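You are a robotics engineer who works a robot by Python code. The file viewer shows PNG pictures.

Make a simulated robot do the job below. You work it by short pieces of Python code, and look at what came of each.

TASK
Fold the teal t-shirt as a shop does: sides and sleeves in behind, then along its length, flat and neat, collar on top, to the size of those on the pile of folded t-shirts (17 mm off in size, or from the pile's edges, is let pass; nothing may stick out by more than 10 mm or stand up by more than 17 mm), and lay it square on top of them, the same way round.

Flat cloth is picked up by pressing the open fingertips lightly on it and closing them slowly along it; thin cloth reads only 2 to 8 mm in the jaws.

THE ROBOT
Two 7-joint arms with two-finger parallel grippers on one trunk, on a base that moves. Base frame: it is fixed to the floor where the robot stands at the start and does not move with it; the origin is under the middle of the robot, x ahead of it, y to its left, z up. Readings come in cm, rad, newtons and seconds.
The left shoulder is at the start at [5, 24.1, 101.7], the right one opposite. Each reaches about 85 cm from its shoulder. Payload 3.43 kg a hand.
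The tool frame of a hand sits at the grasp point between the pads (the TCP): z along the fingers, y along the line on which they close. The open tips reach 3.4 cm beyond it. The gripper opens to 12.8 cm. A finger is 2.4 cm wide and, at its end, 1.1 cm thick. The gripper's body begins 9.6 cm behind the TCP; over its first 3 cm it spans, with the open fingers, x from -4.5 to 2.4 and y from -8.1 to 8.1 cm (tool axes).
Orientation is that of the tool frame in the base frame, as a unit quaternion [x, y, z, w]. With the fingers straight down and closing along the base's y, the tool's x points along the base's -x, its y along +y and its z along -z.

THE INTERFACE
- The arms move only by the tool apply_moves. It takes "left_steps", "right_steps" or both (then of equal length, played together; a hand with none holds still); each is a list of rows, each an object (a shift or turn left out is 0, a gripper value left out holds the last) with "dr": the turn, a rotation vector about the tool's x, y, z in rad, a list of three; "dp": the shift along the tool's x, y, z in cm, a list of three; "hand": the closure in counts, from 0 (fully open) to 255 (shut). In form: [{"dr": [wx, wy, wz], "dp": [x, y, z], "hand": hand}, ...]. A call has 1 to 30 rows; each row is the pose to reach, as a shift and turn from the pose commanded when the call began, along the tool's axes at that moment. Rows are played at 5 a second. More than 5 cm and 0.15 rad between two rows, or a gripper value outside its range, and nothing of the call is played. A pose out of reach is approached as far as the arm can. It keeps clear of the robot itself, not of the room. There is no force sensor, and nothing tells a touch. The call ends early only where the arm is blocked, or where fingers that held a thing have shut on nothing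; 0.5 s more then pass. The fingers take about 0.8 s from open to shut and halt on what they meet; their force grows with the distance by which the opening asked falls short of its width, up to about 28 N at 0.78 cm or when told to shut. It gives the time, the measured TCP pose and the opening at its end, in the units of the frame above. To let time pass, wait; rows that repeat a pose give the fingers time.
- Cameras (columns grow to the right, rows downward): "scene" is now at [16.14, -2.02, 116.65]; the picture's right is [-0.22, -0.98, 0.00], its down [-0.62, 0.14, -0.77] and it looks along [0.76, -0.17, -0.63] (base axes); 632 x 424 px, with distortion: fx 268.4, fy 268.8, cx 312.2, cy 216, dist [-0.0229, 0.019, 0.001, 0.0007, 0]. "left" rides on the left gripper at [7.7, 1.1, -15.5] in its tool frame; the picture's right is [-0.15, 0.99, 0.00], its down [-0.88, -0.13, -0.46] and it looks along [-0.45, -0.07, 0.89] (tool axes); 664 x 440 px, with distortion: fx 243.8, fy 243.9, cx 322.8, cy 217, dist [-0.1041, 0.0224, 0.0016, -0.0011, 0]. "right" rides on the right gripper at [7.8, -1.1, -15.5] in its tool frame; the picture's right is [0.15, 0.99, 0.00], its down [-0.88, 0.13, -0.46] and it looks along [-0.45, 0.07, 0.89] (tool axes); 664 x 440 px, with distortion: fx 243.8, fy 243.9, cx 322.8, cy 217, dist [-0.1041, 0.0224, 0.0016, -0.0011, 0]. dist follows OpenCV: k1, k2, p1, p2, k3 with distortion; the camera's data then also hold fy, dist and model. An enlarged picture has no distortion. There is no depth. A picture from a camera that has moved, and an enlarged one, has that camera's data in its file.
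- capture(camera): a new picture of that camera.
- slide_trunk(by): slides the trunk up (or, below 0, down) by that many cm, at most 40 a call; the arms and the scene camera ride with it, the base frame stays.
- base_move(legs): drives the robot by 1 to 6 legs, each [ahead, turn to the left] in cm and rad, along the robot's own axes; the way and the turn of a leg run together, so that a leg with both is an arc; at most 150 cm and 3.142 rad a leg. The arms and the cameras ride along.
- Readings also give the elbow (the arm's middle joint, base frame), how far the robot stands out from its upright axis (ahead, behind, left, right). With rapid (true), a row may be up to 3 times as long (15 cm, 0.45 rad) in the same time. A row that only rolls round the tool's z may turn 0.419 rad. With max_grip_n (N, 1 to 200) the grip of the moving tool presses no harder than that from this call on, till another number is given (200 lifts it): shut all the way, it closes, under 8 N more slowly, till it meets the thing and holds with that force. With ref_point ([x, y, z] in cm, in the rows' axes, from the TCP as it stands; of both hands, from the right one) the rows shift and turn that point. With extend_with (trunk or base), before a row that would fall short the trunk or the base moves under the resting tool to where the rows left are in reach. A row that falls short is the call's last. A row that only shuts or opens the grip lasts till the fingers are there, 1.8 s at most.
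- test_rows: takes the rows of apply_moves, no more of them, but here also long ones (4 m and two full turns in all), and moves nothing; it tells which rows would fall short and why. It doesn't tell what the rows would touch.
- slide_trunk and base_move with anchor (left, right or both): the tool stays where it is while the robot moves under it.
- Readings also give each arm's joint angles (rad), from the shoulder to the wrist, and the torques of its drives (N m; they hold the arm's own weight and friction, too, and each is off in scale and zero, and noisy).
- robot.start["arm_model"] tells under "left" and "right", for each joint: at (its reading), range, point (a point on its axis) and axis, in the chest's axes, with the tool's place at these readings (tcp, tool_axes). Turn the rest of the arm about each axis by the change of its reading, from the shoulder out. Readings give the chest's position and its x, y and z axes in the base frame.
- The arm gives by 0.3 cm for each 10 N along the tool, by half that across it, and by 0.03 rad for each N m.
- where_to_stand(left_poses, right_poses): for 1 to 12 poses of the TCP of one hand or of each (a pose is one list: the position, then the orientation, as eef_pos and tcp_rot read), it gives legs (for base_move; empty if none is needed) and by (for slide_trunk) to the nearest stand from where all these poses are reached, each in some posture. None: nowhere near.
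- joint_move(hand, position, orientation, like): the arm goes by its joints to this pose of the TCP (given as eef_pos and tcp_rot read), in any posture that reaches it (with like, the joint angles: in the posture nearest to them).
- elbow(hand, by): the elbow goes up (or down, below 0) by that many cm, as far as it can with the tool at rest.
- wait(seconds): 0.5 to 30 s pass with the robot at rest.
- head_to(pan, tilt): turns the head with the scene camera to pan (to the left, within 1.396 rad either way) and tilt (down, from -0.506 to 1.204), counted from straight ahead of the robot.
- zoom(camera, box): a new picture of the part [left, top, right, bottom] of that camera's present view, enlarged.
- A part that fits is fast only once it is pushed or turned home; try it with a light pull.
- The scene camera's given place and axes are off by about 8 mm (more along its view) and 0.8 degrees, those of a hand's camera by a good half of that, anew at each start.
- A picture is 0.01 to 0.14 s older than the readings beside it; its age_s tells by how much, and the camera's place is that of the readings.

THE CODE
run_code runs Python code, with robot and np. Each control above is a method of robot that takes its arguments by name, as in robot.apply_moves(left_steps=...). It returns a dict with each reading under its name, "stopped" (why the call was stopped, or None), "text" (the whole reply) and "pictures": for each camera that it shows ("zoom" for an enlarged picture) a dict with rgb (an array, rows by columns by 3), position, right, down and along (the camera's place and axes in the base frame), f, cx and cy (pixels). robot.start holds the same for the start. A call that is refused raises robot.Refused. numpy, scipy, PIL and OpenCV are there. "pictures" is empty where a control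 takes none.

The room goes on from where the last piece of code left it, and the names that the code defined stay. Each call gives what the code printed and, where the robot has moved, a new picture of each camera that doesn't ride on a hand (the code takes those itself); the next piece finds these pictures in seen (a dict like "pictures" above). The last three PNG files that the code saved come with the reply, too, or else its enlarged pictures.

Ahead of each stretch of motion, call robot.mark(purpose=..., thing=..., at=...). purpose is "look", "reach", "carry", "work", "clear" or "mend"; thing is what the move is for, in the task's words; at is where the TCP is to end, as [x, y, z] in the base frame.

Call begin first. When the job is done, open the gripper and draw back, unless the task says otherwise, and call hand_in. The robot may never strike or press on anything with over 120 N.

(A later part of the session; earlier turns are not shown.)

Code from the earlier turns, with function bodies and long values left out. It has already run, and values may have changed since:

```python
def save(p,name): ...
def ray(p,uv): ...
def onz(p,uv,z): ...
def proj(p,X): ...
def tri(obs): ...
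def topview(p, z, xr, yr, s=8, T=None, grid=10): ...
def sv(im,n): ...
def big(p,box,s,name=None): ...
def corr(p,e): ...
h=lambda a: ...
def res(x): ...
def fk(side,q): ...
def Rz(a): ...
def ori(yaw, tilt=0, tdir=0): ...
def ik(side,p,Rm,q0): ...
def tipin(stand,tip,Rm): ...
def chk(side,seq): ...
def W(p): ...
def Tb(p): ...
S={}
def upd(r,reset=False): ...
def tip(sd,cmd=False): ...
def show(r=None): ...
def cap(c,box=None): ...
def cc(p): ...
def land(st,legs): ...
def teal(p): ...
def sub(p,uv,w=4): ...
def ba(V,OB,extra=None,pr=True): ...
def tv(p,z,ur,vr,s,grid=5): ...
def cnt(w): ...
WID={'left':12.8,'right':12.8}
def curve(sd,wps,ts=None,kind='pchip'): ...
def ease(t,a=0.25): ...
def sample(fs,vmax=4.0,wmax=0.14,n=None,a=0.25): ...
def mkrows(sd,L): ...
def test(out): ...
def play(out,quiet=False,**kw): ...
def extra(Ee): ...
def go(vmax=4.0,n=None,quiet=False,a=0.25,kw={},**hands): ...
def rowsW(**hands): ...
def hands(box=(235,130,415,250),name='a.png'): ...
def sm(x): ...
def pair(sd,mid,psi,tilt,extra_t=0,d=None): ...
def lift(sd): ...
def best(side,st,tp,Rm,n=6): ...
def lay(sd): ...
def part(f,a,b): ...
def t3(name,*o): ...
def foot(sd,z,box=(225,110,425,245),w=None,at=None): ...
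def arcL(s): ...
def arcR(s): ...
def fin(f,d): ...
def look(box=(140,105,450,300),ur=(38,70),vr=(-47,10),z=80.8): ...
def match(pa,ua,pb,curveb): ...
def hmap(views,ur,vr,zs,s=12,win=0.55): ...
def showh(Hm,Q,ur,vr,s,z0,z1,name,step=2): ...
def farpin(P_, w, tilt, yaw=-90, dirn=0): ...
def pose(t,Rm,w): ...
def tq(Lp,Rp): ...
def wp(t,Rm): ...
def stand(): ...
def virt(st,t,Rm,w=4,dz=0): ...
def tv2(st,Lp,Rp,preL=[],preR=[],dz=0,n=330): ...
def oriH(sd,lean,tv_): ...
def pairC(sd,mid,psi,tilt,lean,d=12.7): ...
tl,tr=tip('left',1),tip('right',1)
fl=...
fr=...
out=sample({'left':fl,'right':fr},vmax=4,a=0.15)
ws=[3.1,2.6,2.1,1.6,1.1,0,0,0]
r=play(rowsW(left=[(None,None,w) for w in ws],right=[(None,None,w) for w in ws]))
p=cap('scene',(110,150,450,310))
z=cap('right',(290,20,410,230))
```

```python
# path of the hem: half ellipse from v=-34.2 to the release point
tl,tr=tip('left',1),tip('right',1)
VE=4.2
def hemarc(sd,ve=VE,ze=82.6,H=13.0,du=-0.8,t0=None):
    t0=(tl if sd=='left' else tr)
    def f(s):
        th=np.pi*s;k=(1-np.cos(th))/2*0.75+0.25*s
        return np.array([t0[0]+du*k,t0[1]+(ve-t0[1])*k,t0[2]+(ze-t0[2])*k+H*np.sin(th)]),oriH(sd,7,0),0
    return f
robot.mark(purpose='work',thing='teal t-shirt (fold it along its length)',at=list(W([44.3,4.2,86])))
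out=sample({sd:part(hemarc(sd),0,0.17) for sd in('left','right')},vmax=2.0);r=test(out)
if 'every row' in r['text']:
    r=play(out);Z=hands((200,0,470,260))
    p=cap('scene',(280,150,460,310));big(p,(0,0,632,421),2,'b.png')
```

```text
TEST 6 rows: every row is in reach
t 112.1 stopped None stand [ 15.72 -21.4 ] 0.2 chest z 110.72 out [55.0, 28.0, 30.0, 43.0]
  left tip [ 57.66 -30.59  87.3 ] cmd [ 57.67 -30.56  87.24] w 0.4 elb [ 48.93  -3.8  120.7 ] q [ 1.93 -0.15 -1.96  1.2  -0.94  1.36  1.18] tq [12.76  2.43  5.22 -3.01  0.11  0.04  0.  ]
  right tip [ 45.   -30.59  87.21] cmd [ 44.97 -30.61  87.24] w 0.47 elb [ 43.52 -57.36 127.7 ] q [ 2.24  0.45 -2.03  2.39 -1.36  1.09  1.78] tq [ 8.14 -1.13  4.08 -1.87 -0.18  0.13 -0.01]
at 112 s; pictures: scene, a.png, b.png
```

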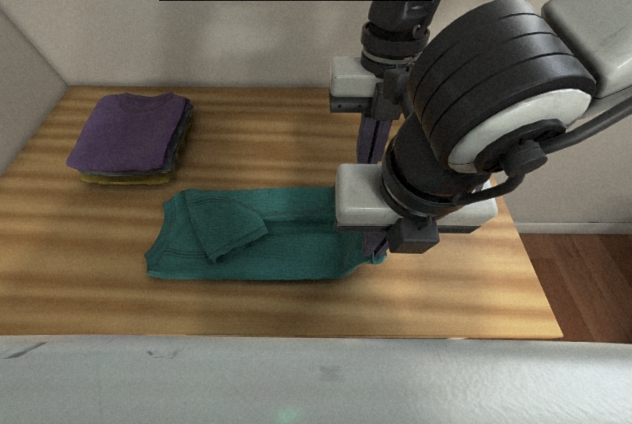

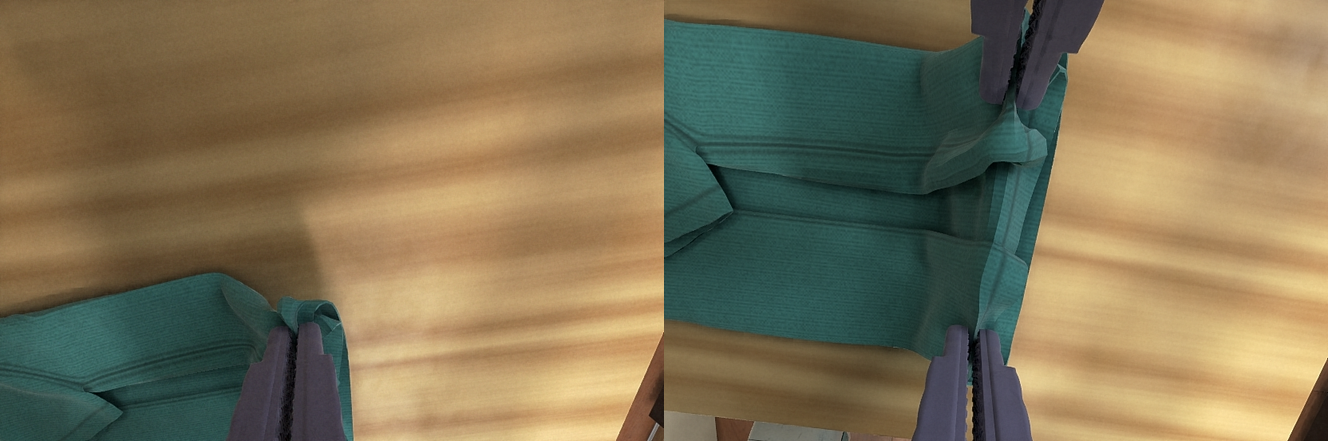

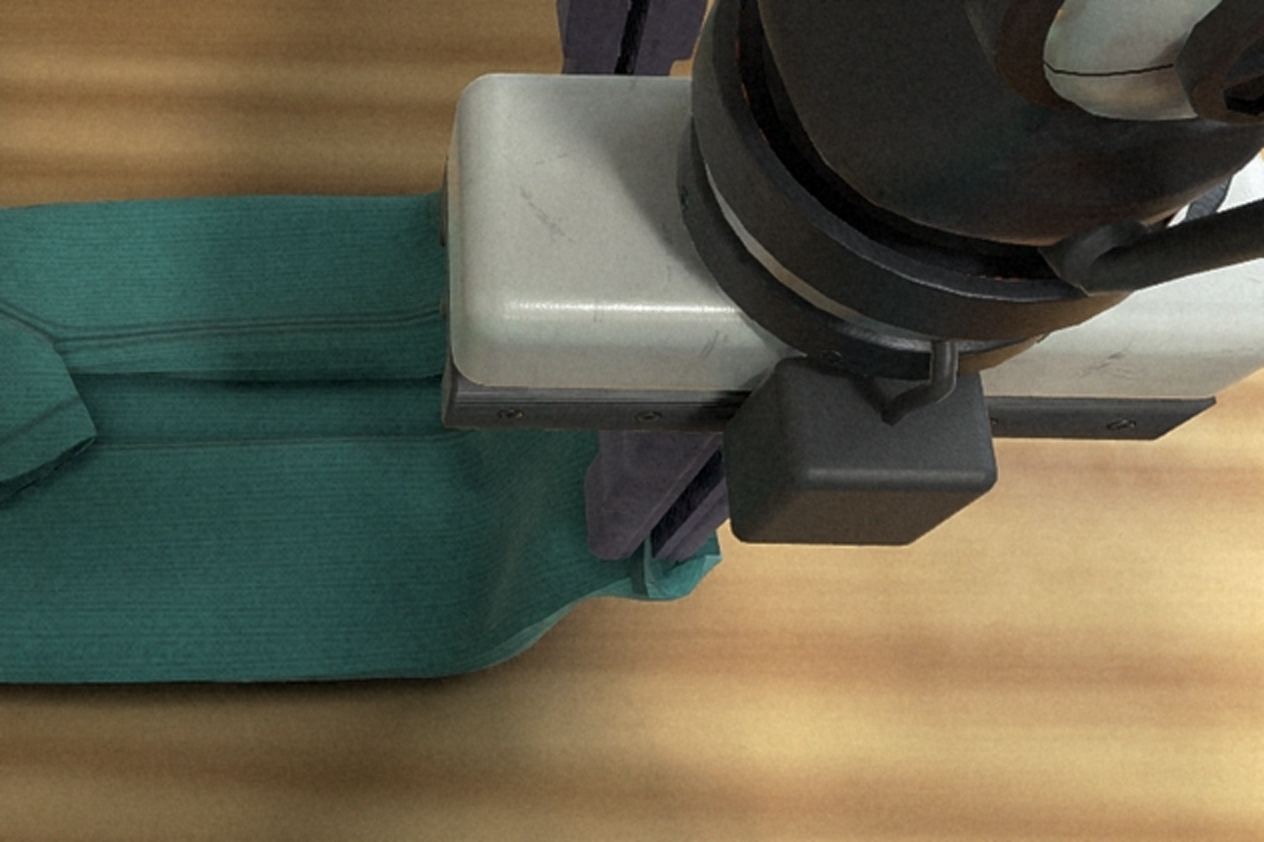

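```python
out=sample({sd:part(hemarc(sd,du=-0.6),0.17,0.57) for sd in('left','right')},vmax=2.6);r=test(out);print(out['left'][-1][0])
if 'every row' in r['text']:
    r=play(out);Z=hands((120,0,540,280))
    p=cap('scene',(100,100,460,340));big(p,(0,0,632,421),2,'b.png')
```

```text
TEST 12 rows: every row is in reach
[ 57.8  -11.19  97.79]
t 114.9 stopped None stand [ 15.72 -21.4 ] 0.2 chest z 110.81 out [55.0, 28.0, 42.0, 30.0]
  left tip [ 57.33 -11.23  94.41] cmd [ 57.39 -11.19  94.41] w 0.4 elb [ 45.   14.  125.7] q [ 2.14  0.43 -1.99  1.67 -0.96  1.45  1.06] tq [12.64  0.13  6.31 -2.81  0.13  0.13  0.05]
  right tip [ 44.75 -11.2   94.39] cmd [ 44.69 -11.21  94.41] w 0.47 elb [ 44.14 -39.84 130.  ] q [ 2.26 -0.12 -1.74  1.78 -1.04  1.25  1.76] tq [ 8.77  4.    4.87 -3.37 -0.2   0.06  0.02]
at 115 s; pictures: scene, a.png, b.png
```

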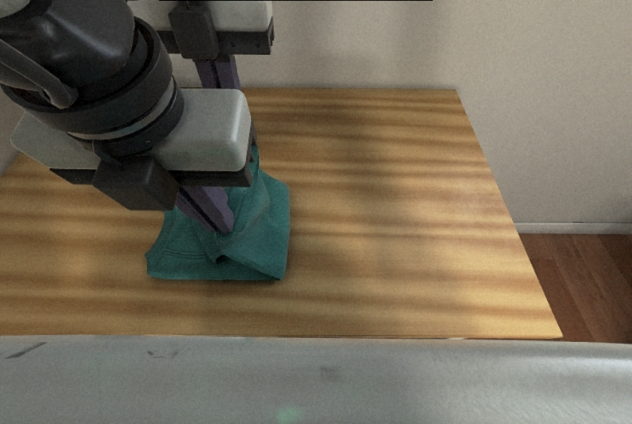

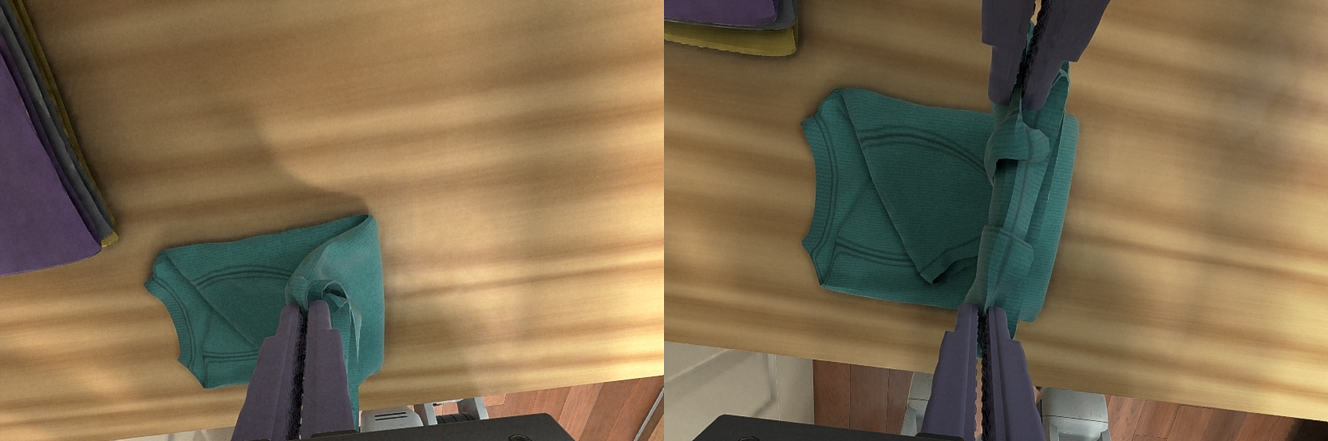

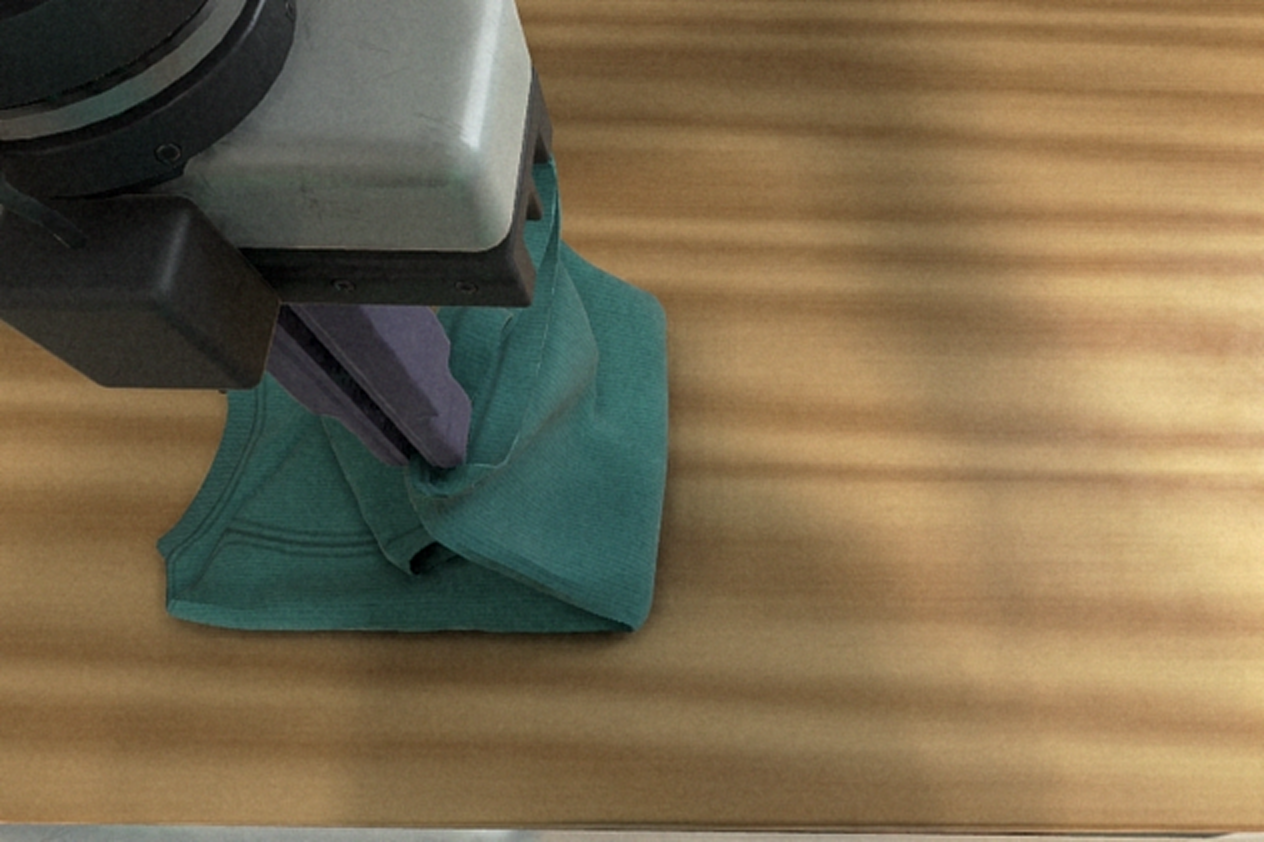

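```python
r=robot.base_move(legs=[[-1.0,np.radians(23)]],anchor='both');upd(r,True);show();print(r['text'][:200])
Z=hands((120,0,540,280))
```

```text
t 119.6 stopped None stand [ 14.11 -22.13] 23.7 chest z 110.84 out [55.0, 28.0, 30.0, 36.0]
  left tip [ 57.34 -10.97  94.39] cmd [ 57.34 -10.97  94.39] w 0.4 elb [ 37.37   8.2  122.9 ] q [ 1.99 -0.13 -1.85  1.11 -0.96  1.57  0.75] tq [12.81  2.98  5.11 -2.7   0.07  0.08 -0.01]
  right tip [ 44.76 -11.02  94.35] cmd [ 44.76 -11.02  94.35] w 0.47 elb [ 51.1  -37.45 131.8 ] q [ 2.35  0.22 -1.9   2.06 -1.03  1.22  2.02] tq [ 9.37  0.98  4.26 -3.31 -0.07  0.16  0.01]
t: 119.6
left_eef_pos: [57.5, 12.2, 97.77]
left_tcp_rot: [0.977, 0.202, -0.059, 0.013]
left_width: 0.4
left_joint angles: [1.993, -0.129, -1.848, 1.112, -0.963, 1.567, 0.754]
left_joint torques: [12.8
at 120 s; pictures: scene, a.png
```

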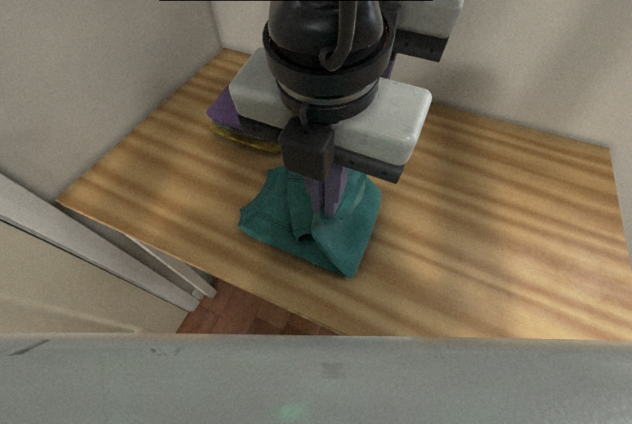

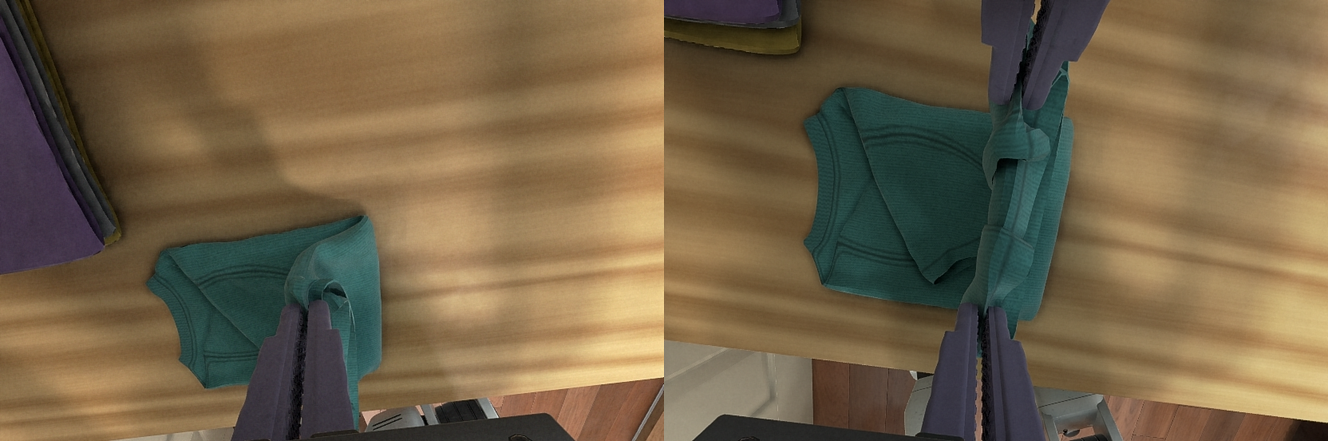

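```python
def both(ws,uL=57.15,uR=44.45,ts=None):
    return {sd:curve(sd,[((u,v,z),oriH(sd,7,t),w) for v,z,t,w in ws],ts=ts,kind='pchip') for sd,u in(('left',uL),('right',uR))}
out=sample(both([(-2.5,92,0,0),(2.8,87,-3,0),(4.2,82.6,-6,0)],ts=[0.42,0.78,1]),vmax=2.2);r=test(out)
def look2(ur=(36,66),vr=(-24,16),z=81.2,s=26):
    p=cap('scene');c=proj(cc(p),[W([u,v,z]) for u in ur for v in vr]);lo=np.clip(c.min(0),0,[632,424]);hi=np.clip(c.max(0),0,[632,424])
    p=cap('scene',(lo[0],lo[1],hi[0],hi[1]));pl,pr=cap('left'),cap('right')
    sv(np.hstack([pl['rgb'],pr['rgb']]),'a.png');sv(tv(p,z,ur,vr,s),'b.png');big(p,(0,0,632,421),2,'c.png');return p,pl,pr
if 'every row' in r['text']:
    r=play(out);p,pl,pr=look2()
```

```text
TEST 14 rows: every row is in reach
t 124.2 stopped None stand [ 14.1  -22.14] 23.7 chest z 110.84 out [62.0, 28.0, 38.0, 30.0]
  left tip [57.13  4.21 82.62] cmd [57.15  4.2  82.6 ] w 0.4 elb [ 34.33  20.1  116.4 ] q [ 1.78  0.26 -1.96  1.28 -1.13  1.37  0.49] tq [15.09  0.44  6.02 -1.44  0.12  0.04  0.  ]
  right tip [44.4   4.18 82.59] cmd [44.45  4.2  82.6 ] w 0.47 elb [ 51.29 -20.94 114.4 ] q [ 1.7  -0.27 -1.76  1.34 -1.46  1.53  1.99] tq [12.12  0.19  5.88 -1.16 -0.12  0.17  0.02]
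at 124 s; pictures: scene, a.png, b.png, c.png
```

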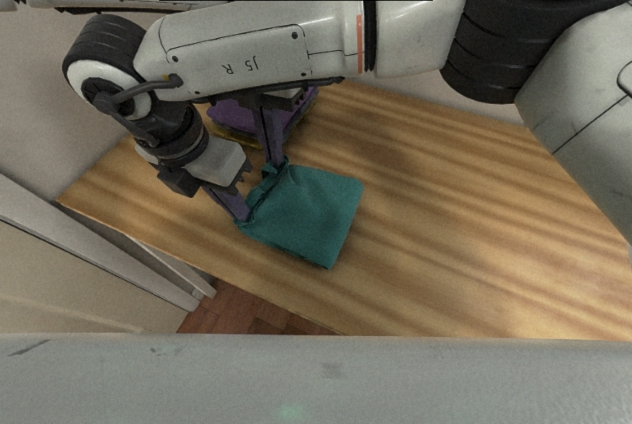

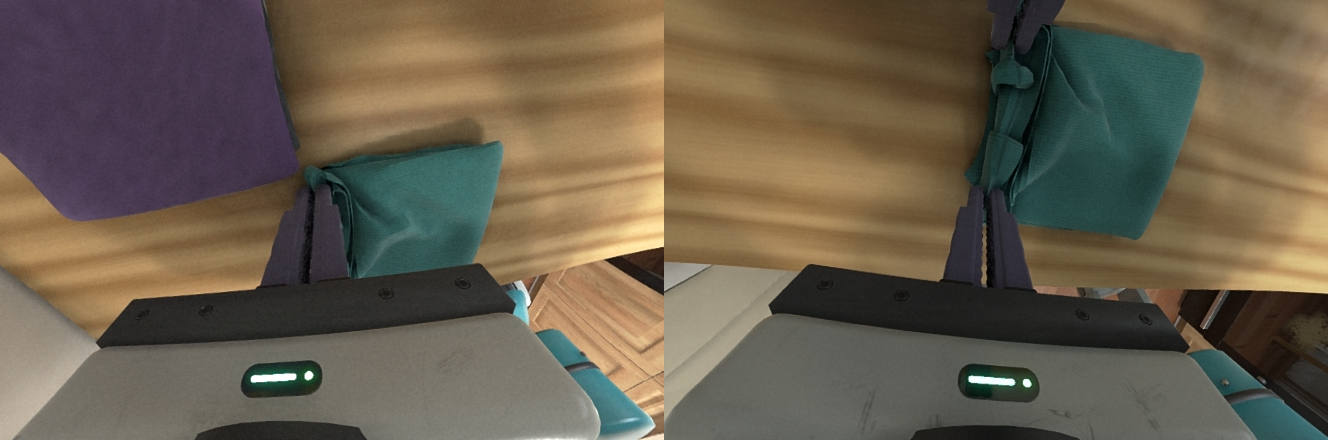

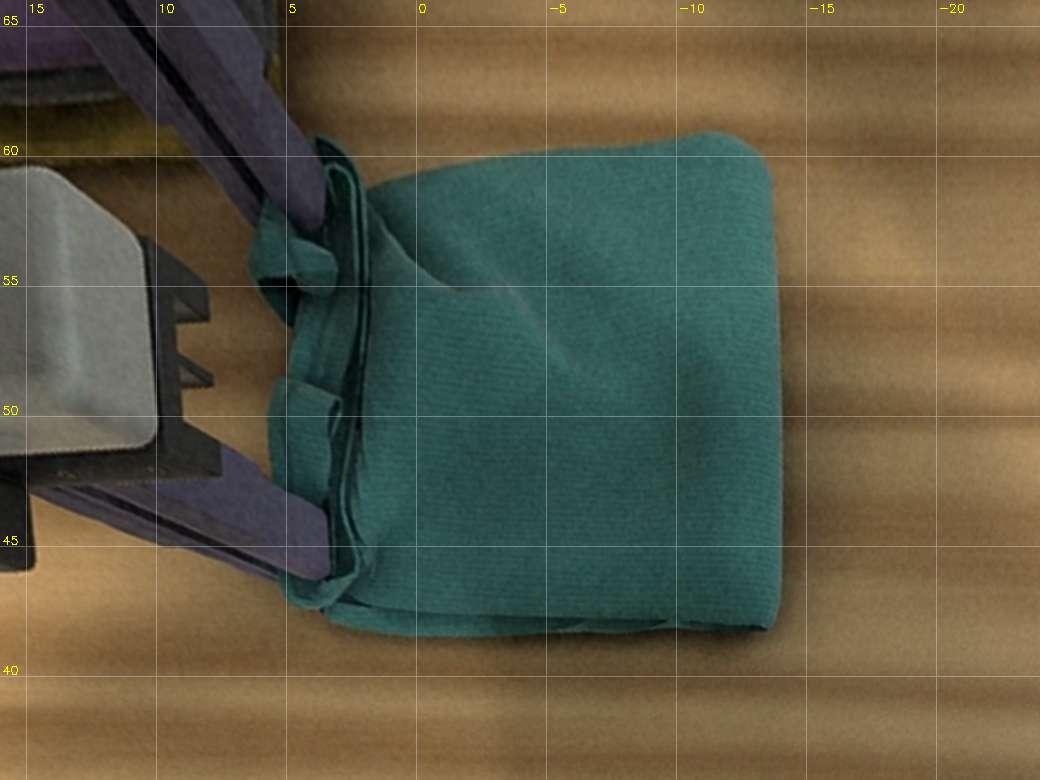

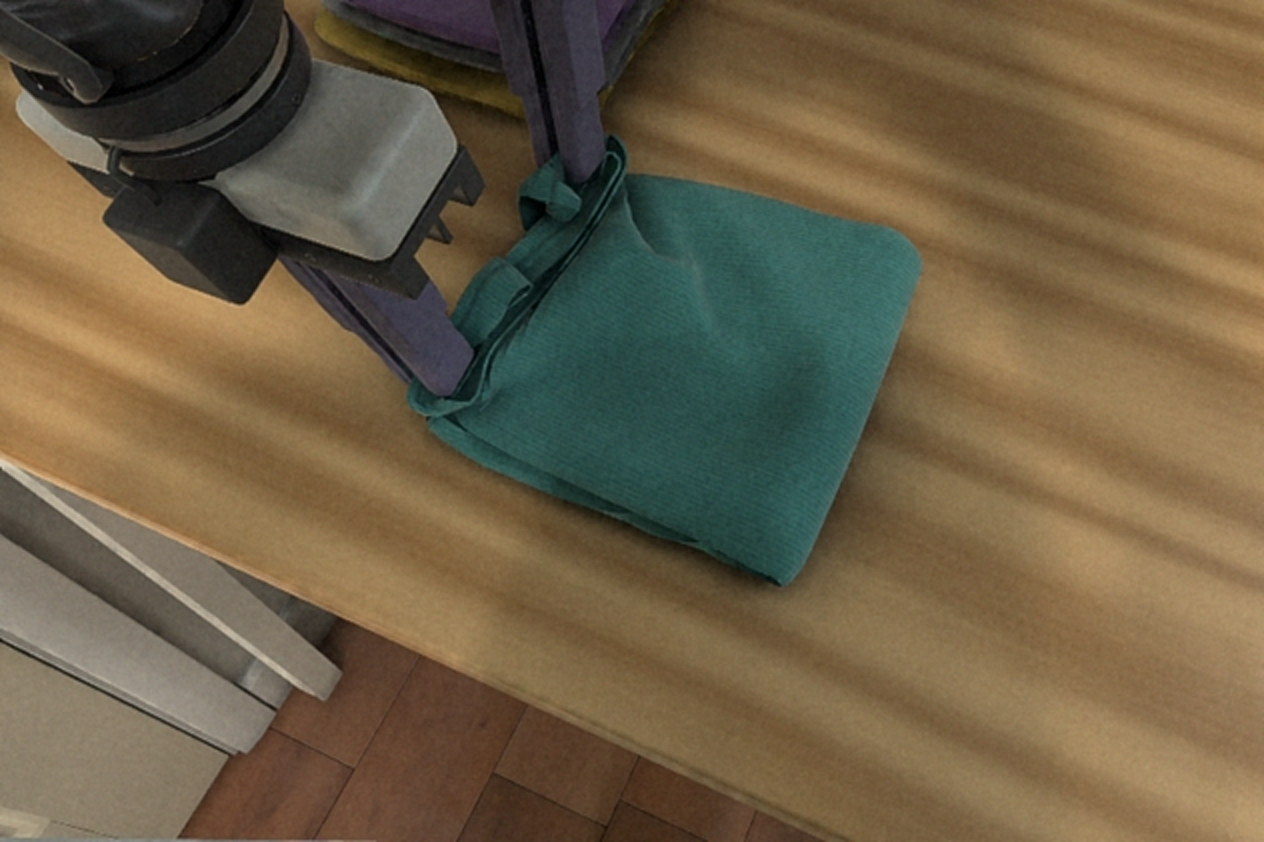

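```python
zr=cap('right',(280,10,560,250));big(zr,(0,0,664,440),2,'a.png')
zl=cap('left',(280,120,520,285));big(zl,(0,0,664,440),2,'b.png')
zs=cap('scene',(225,150,375,275))
ur,vr=(40,63),(-17,8);Hm,Q=hmap([zr,zs],ur,vr,np.arange(79.4,85,0.1),s=16,win=0.45);showh(Hm,Q,ur,vr,16,79.7,84.5,'c.png',step=1.5)
```

```text
at 124 s; pictures: a.png, b.png, c.png
```

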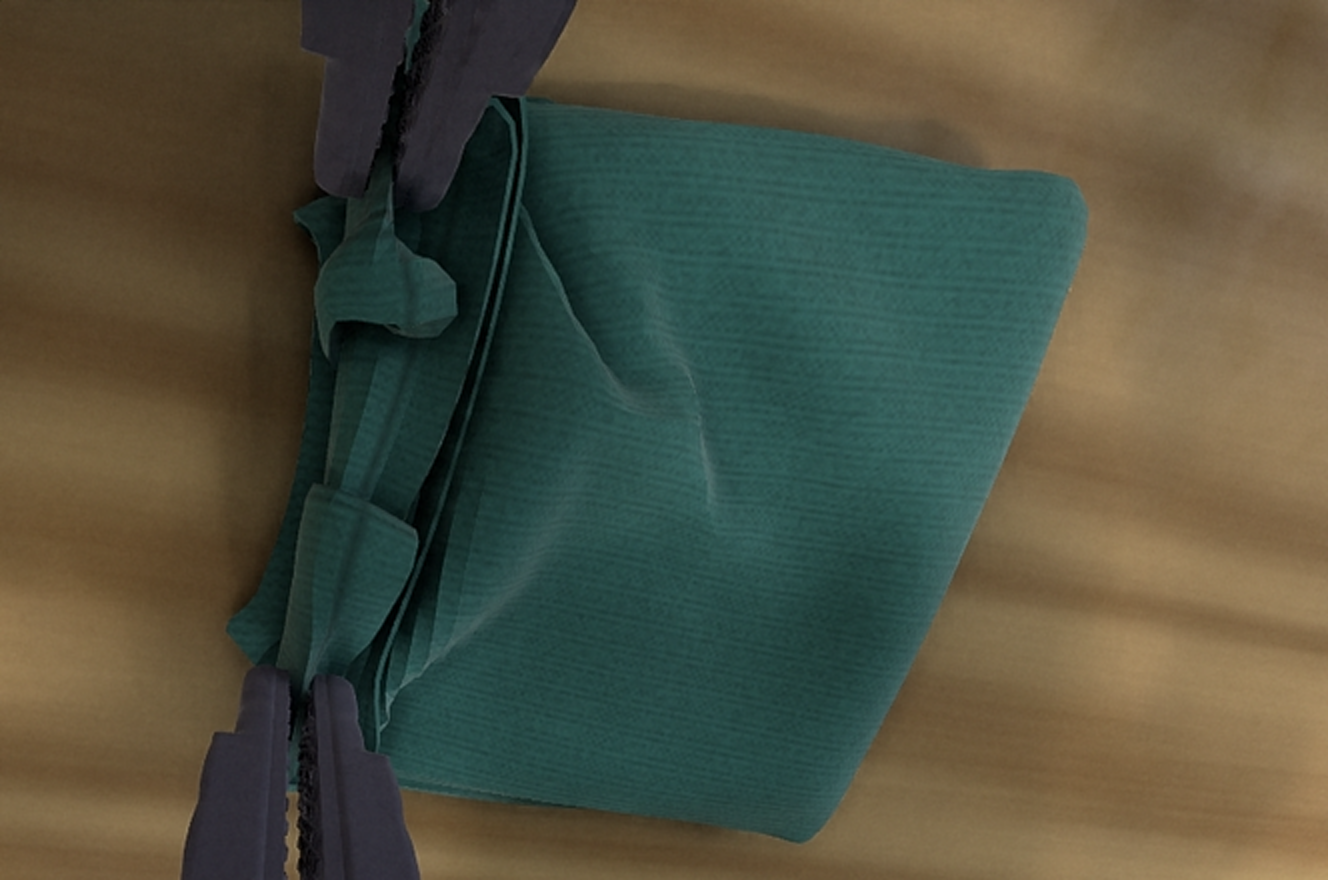

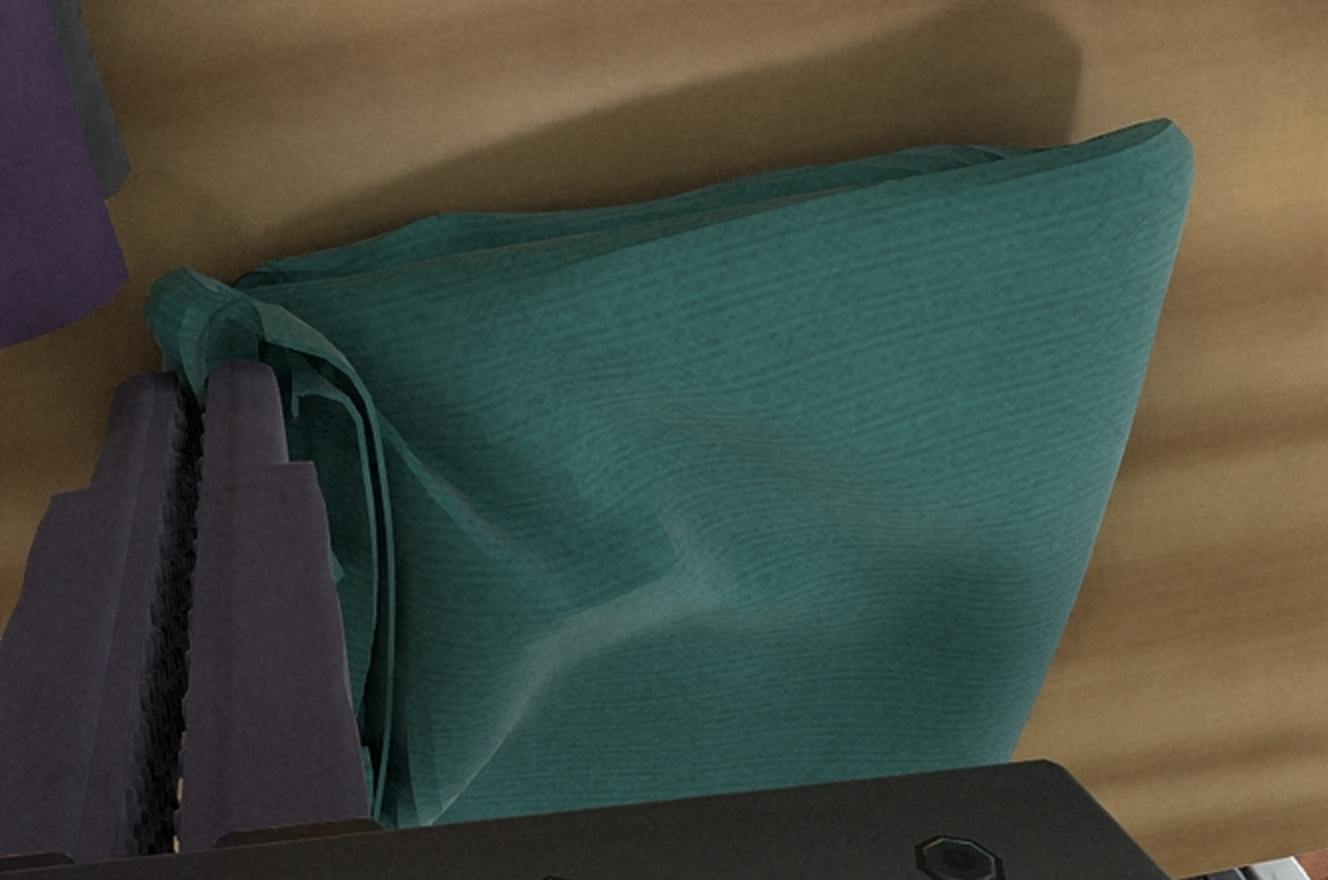

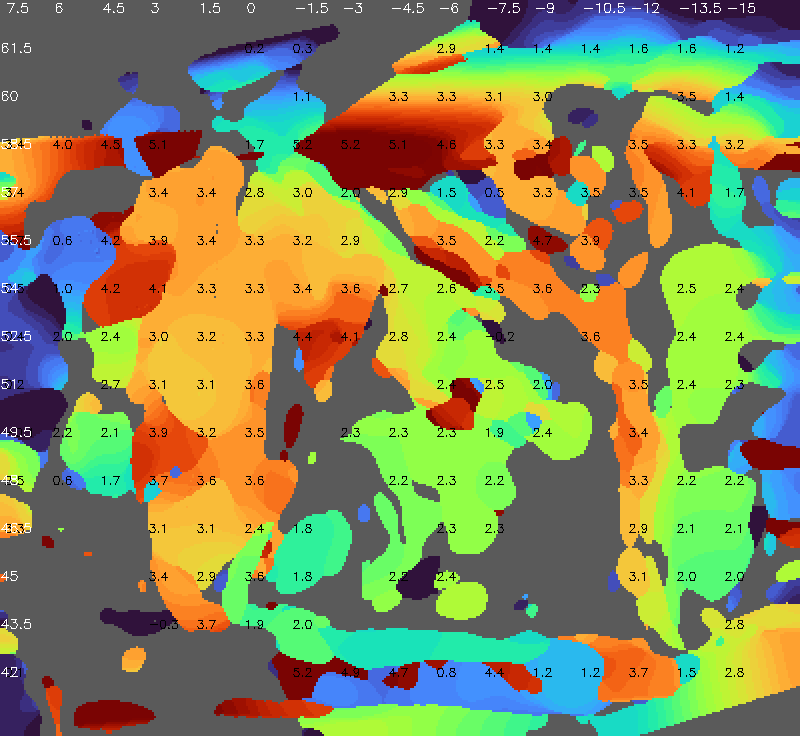

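```python
def pinv(sd,P_,w,tv_):
    Rm=oriH(sd,7,tv_);y=Rm[:,1]*np.sign(Rm[1,1])
    return np.array(P_,float)+y*(w/2+0.55),Rm,w
robot.mark(purpose='work',thing='teal t-shirt (let go of the hem and smooth it flat)',at=list(W([44.6,3,85])))
tl,tr=tip('left',1),tip('right',1)
o1=rowsW(left=[(tl+[0,0.2,0],None,1.5),(tl+[0,0.4,0.1],None,1.8),(tl+[0,0.4,0.5],None,1.8)],right=[(tr+[0,0.2,0],None,1.5),(tr+[0,0.4,0.1],None,1.8),(tr+[0,0.4,0.5],None,1.8)])
S0=dict(S);W0=dict(WID)
for sd in o1:S['c'+sd]=o1[sd][-1][:2];WID[sd]=1.8
PL=np.array([56.9,-3.6,81.9]);PR=np.array([44.9,-3.6,81.4])
fs={}
for sd,t,Pp in(('left',tl,PL),('right',tr,PR)):
    t1,Rm,_=pinv(sd,Pp,0.9,6)
    fs[sd]=curve(sd,[(t+[0,0.2,2.9],None,1.8),((t1[0],t1[1]+0.6,85.4),Rm,1.2),(t1,Rm,0.9)],ts=[0.25,0.66,1])
o2=sample(fs,vmax=2.2,a=0.15);S.update(S0);WID.update(W0)
out={sd:o1[sd]+o2[sd] for sd in o1};r=test(out)
if 'every row' in r['text']:
    r=play(out);zr=cap('right',(200,0,500,240));big(zr,(0,0,664,440),2,'a.png');big(cap('scene',(215,140,385,280)),(0,0,632,421),2,'b.png')
```

```text
TEST 16 rows: every row is in reach
t 128.4 stopped None stand [ 14.1  -22.14] 23.7 chest z 110.8 out [57.0, 28.0, 30.0, 31.0]
  left tip [56.95 -2.53 82.11] cmd [56.9  -2.61 82.  ] w 0.81 elb [ 37.88  12.54 117.9 ] q [ 1.83 -0.01 -2.02  1.27 -1.16  1.4   0.74] tq [14.3   2.    5.53 -1.96 -0.02  0.17  0.01]
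  right tip [44.87 -2.62 81.49] cmd [44.9  -2.61 81.5 ] w 0.87 elb [ 57.12 -30.32 114.7 ] q [ 1.71  0.09 -1.78  1.9  -1.67  1.33  2.24] tq [11.42 -0.51  5.91 -0.89 -0.18  0.1  -0.07]
at 128 s; pictures: scene, a.png, b.png
```

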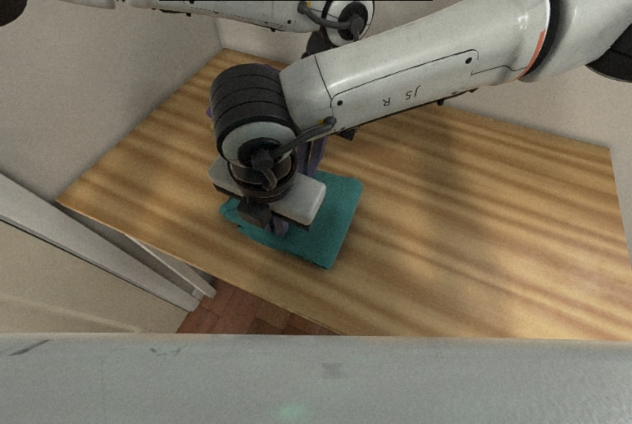

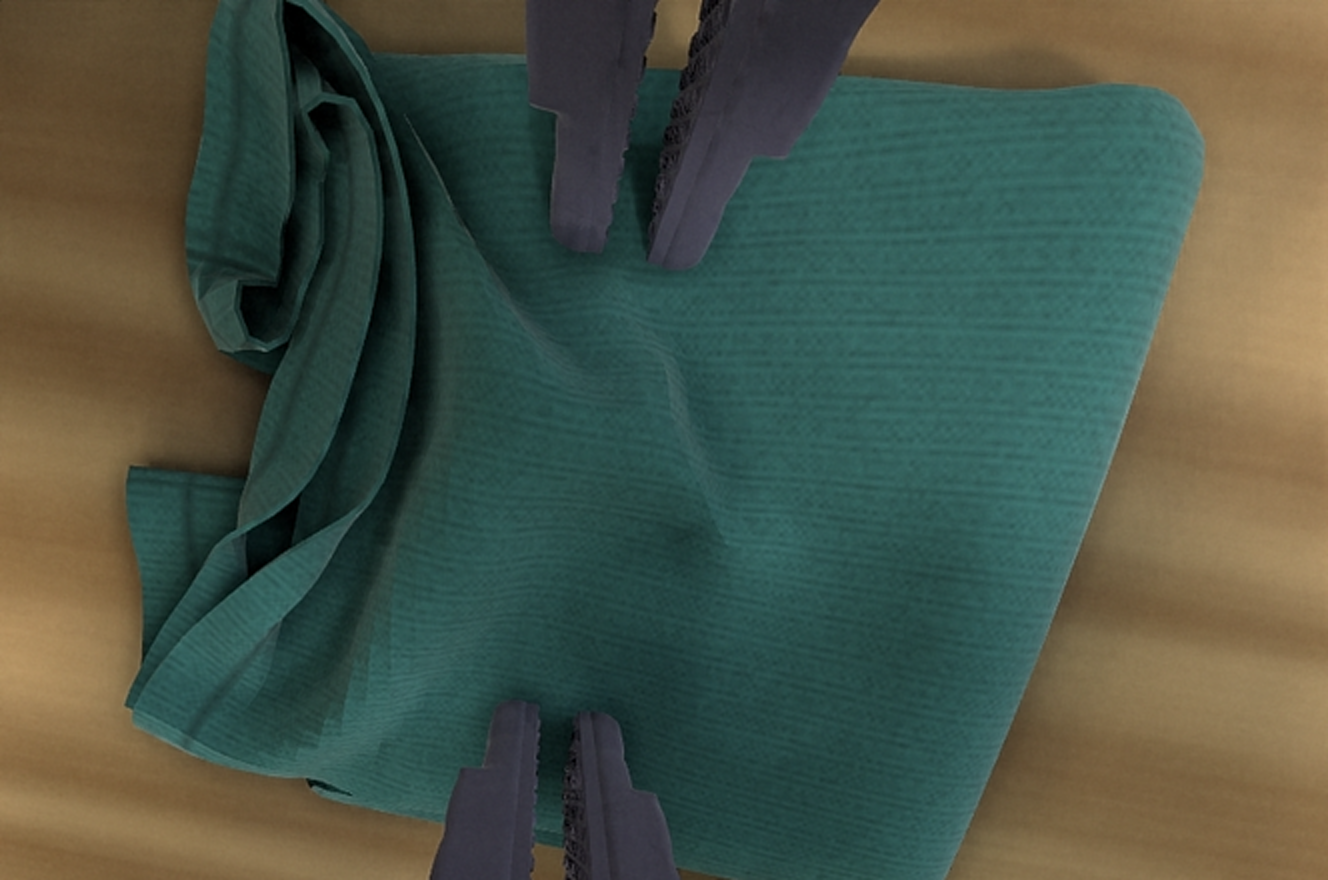

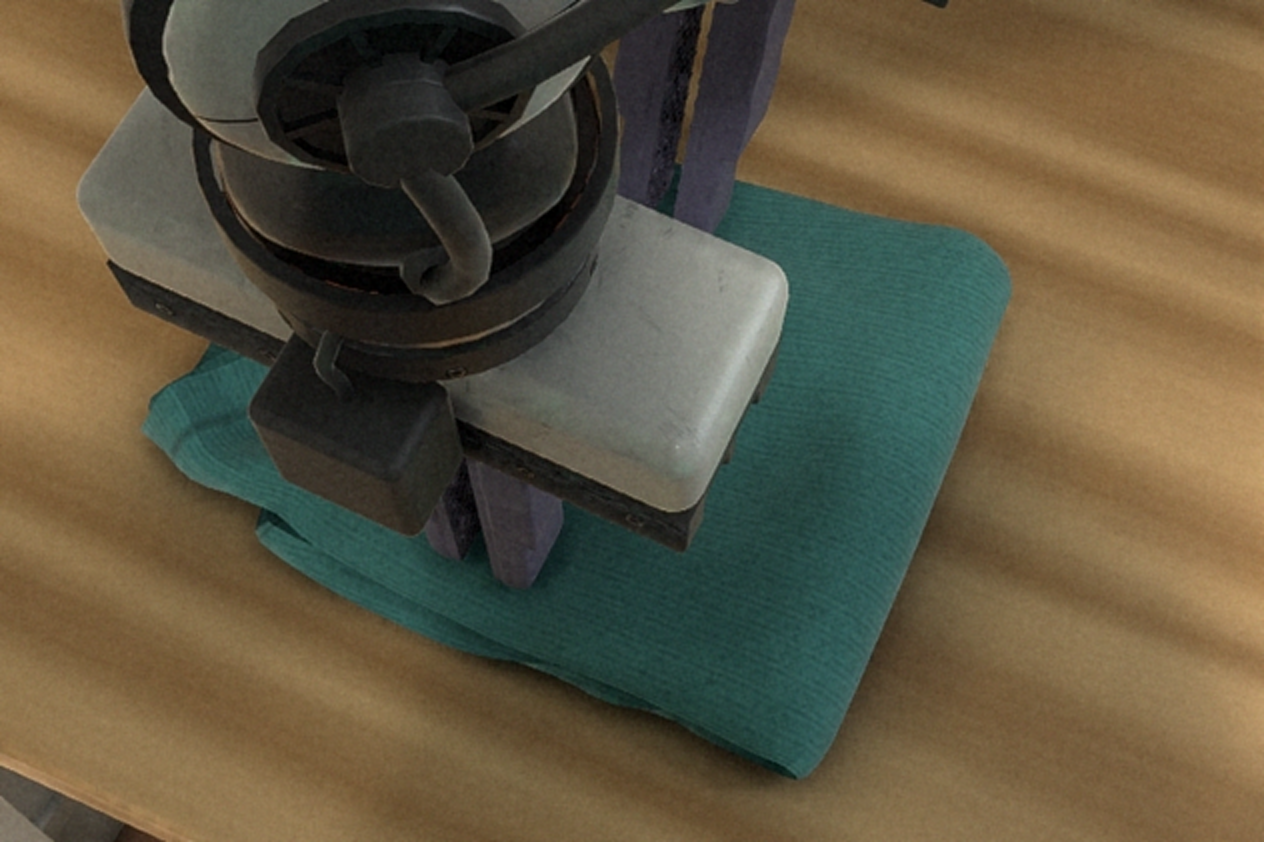

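```python
PL=np.array([56.9,-3.6,81.25]);PR=np.array([44.9,-3.6,80.95])
go(left=[pinv('left',PL,0.9,6)],right=[pinv('right',PR,0.9,6)],n=2)
```

```text
t 129.1 stopped None stand [ 14.1  -22.14] 23.7 chest z 110.81 out [57.0, 28.0, 30.0, 31.0]
  left tip [56.93 -2.56 81.44] cmd [56.9  -2.61 81.35] w 0.81 elb [ 37.98  12.5  117.5 ] q [ 1.82 -0.01 -2.03  1.26 -1.17  1.39  0.74] tq [13.51  1.02  5.26 -2.   -0.11  0.15  0.02]
  right tip [44.88 -2.62 81.15] cmd [44.9  -2.61 81.05] w 0.87 elb [ 57.16 -30.23 114.5 ] q [ 1.71  0.09 -1.78  1.9  -1.67  1.33  2.24] tq [10.45 -1.33  5.46 -0.77 -0.17  0.08  0.01]
at 129 s; pictures: scene
```

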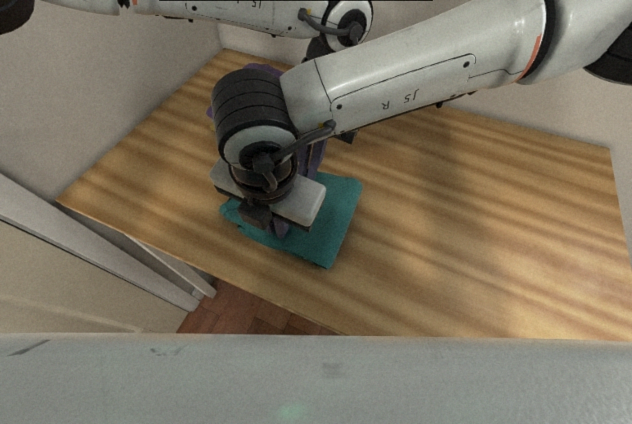

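```python
wl=[0.9,1.8,2.9,4.1,5.3,6.5,7.7,8.9,10.1,11.3,12.3,12.3]
def spread(sd,Pp,dh):
    L=[]
    for w in wl:
        d=np.interp(w,[5.5,7.5,9,10.5],dh);L.append(pinv(sd,Pp,w,min(6,np.degrees(np.arcsin(d/(w+1.1))))))
    return [(t,Rm,(w*0.7+0.3*L[min(i+1,len(L)-1)][2]) if i else w) for i,(t,Rm,w) in enumerate(L)]
o=rowsW(left=spread('left',PL-[0,0,.12],[.4,.1,-.15,-.3]),right=spread('right',PR-[0,0,.12],[.4,.2,0,-.1]));r=test(o)
if 'every row' in r['text']:
    r=play(o);zr=cap('right',(200,0,560,260));big(zr,(0,0,664,440),2,'a.png');big(cap('scene',(200,130,385,280)),(0,0,632,421),2,'b.png');big(cap('left',(200,100,520,285)),(0,0,664,440),2,'c.png')
```

```text
TEST 12 rows: every row is in reach
t 132.8 stopped None stand [ 14.1  -22.14] 23.7 chest z 110.8 out [60.0, 28.0, 36.0, 30.0]
  left tip [56.9   3.13 81.12] cmd [56.9   3.1  80.98] w 12.25 elb [ 35.43  18.34 116.6 ] q [ 1.79  0.19 -2.01  1.3  -1.16  1.35  0.57] tq [14.58 -0.05  5.74 -1.49  0.09  0.06  0.03]
  right tip [44.85  3.08 80.88] cmd [44.9   3.1  80.78] w 12.37 elb [ 53.53 -23.61 113.5 ] q [ 1.67 -0.15 -1.77  1.51 -1.55  1.43  2.07] tq [11.19 -0.1   5.53 -0.66 -0.24 -0.02  0.06]
at 133 s; pictures: scene, a.png, b.png, c.png
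```

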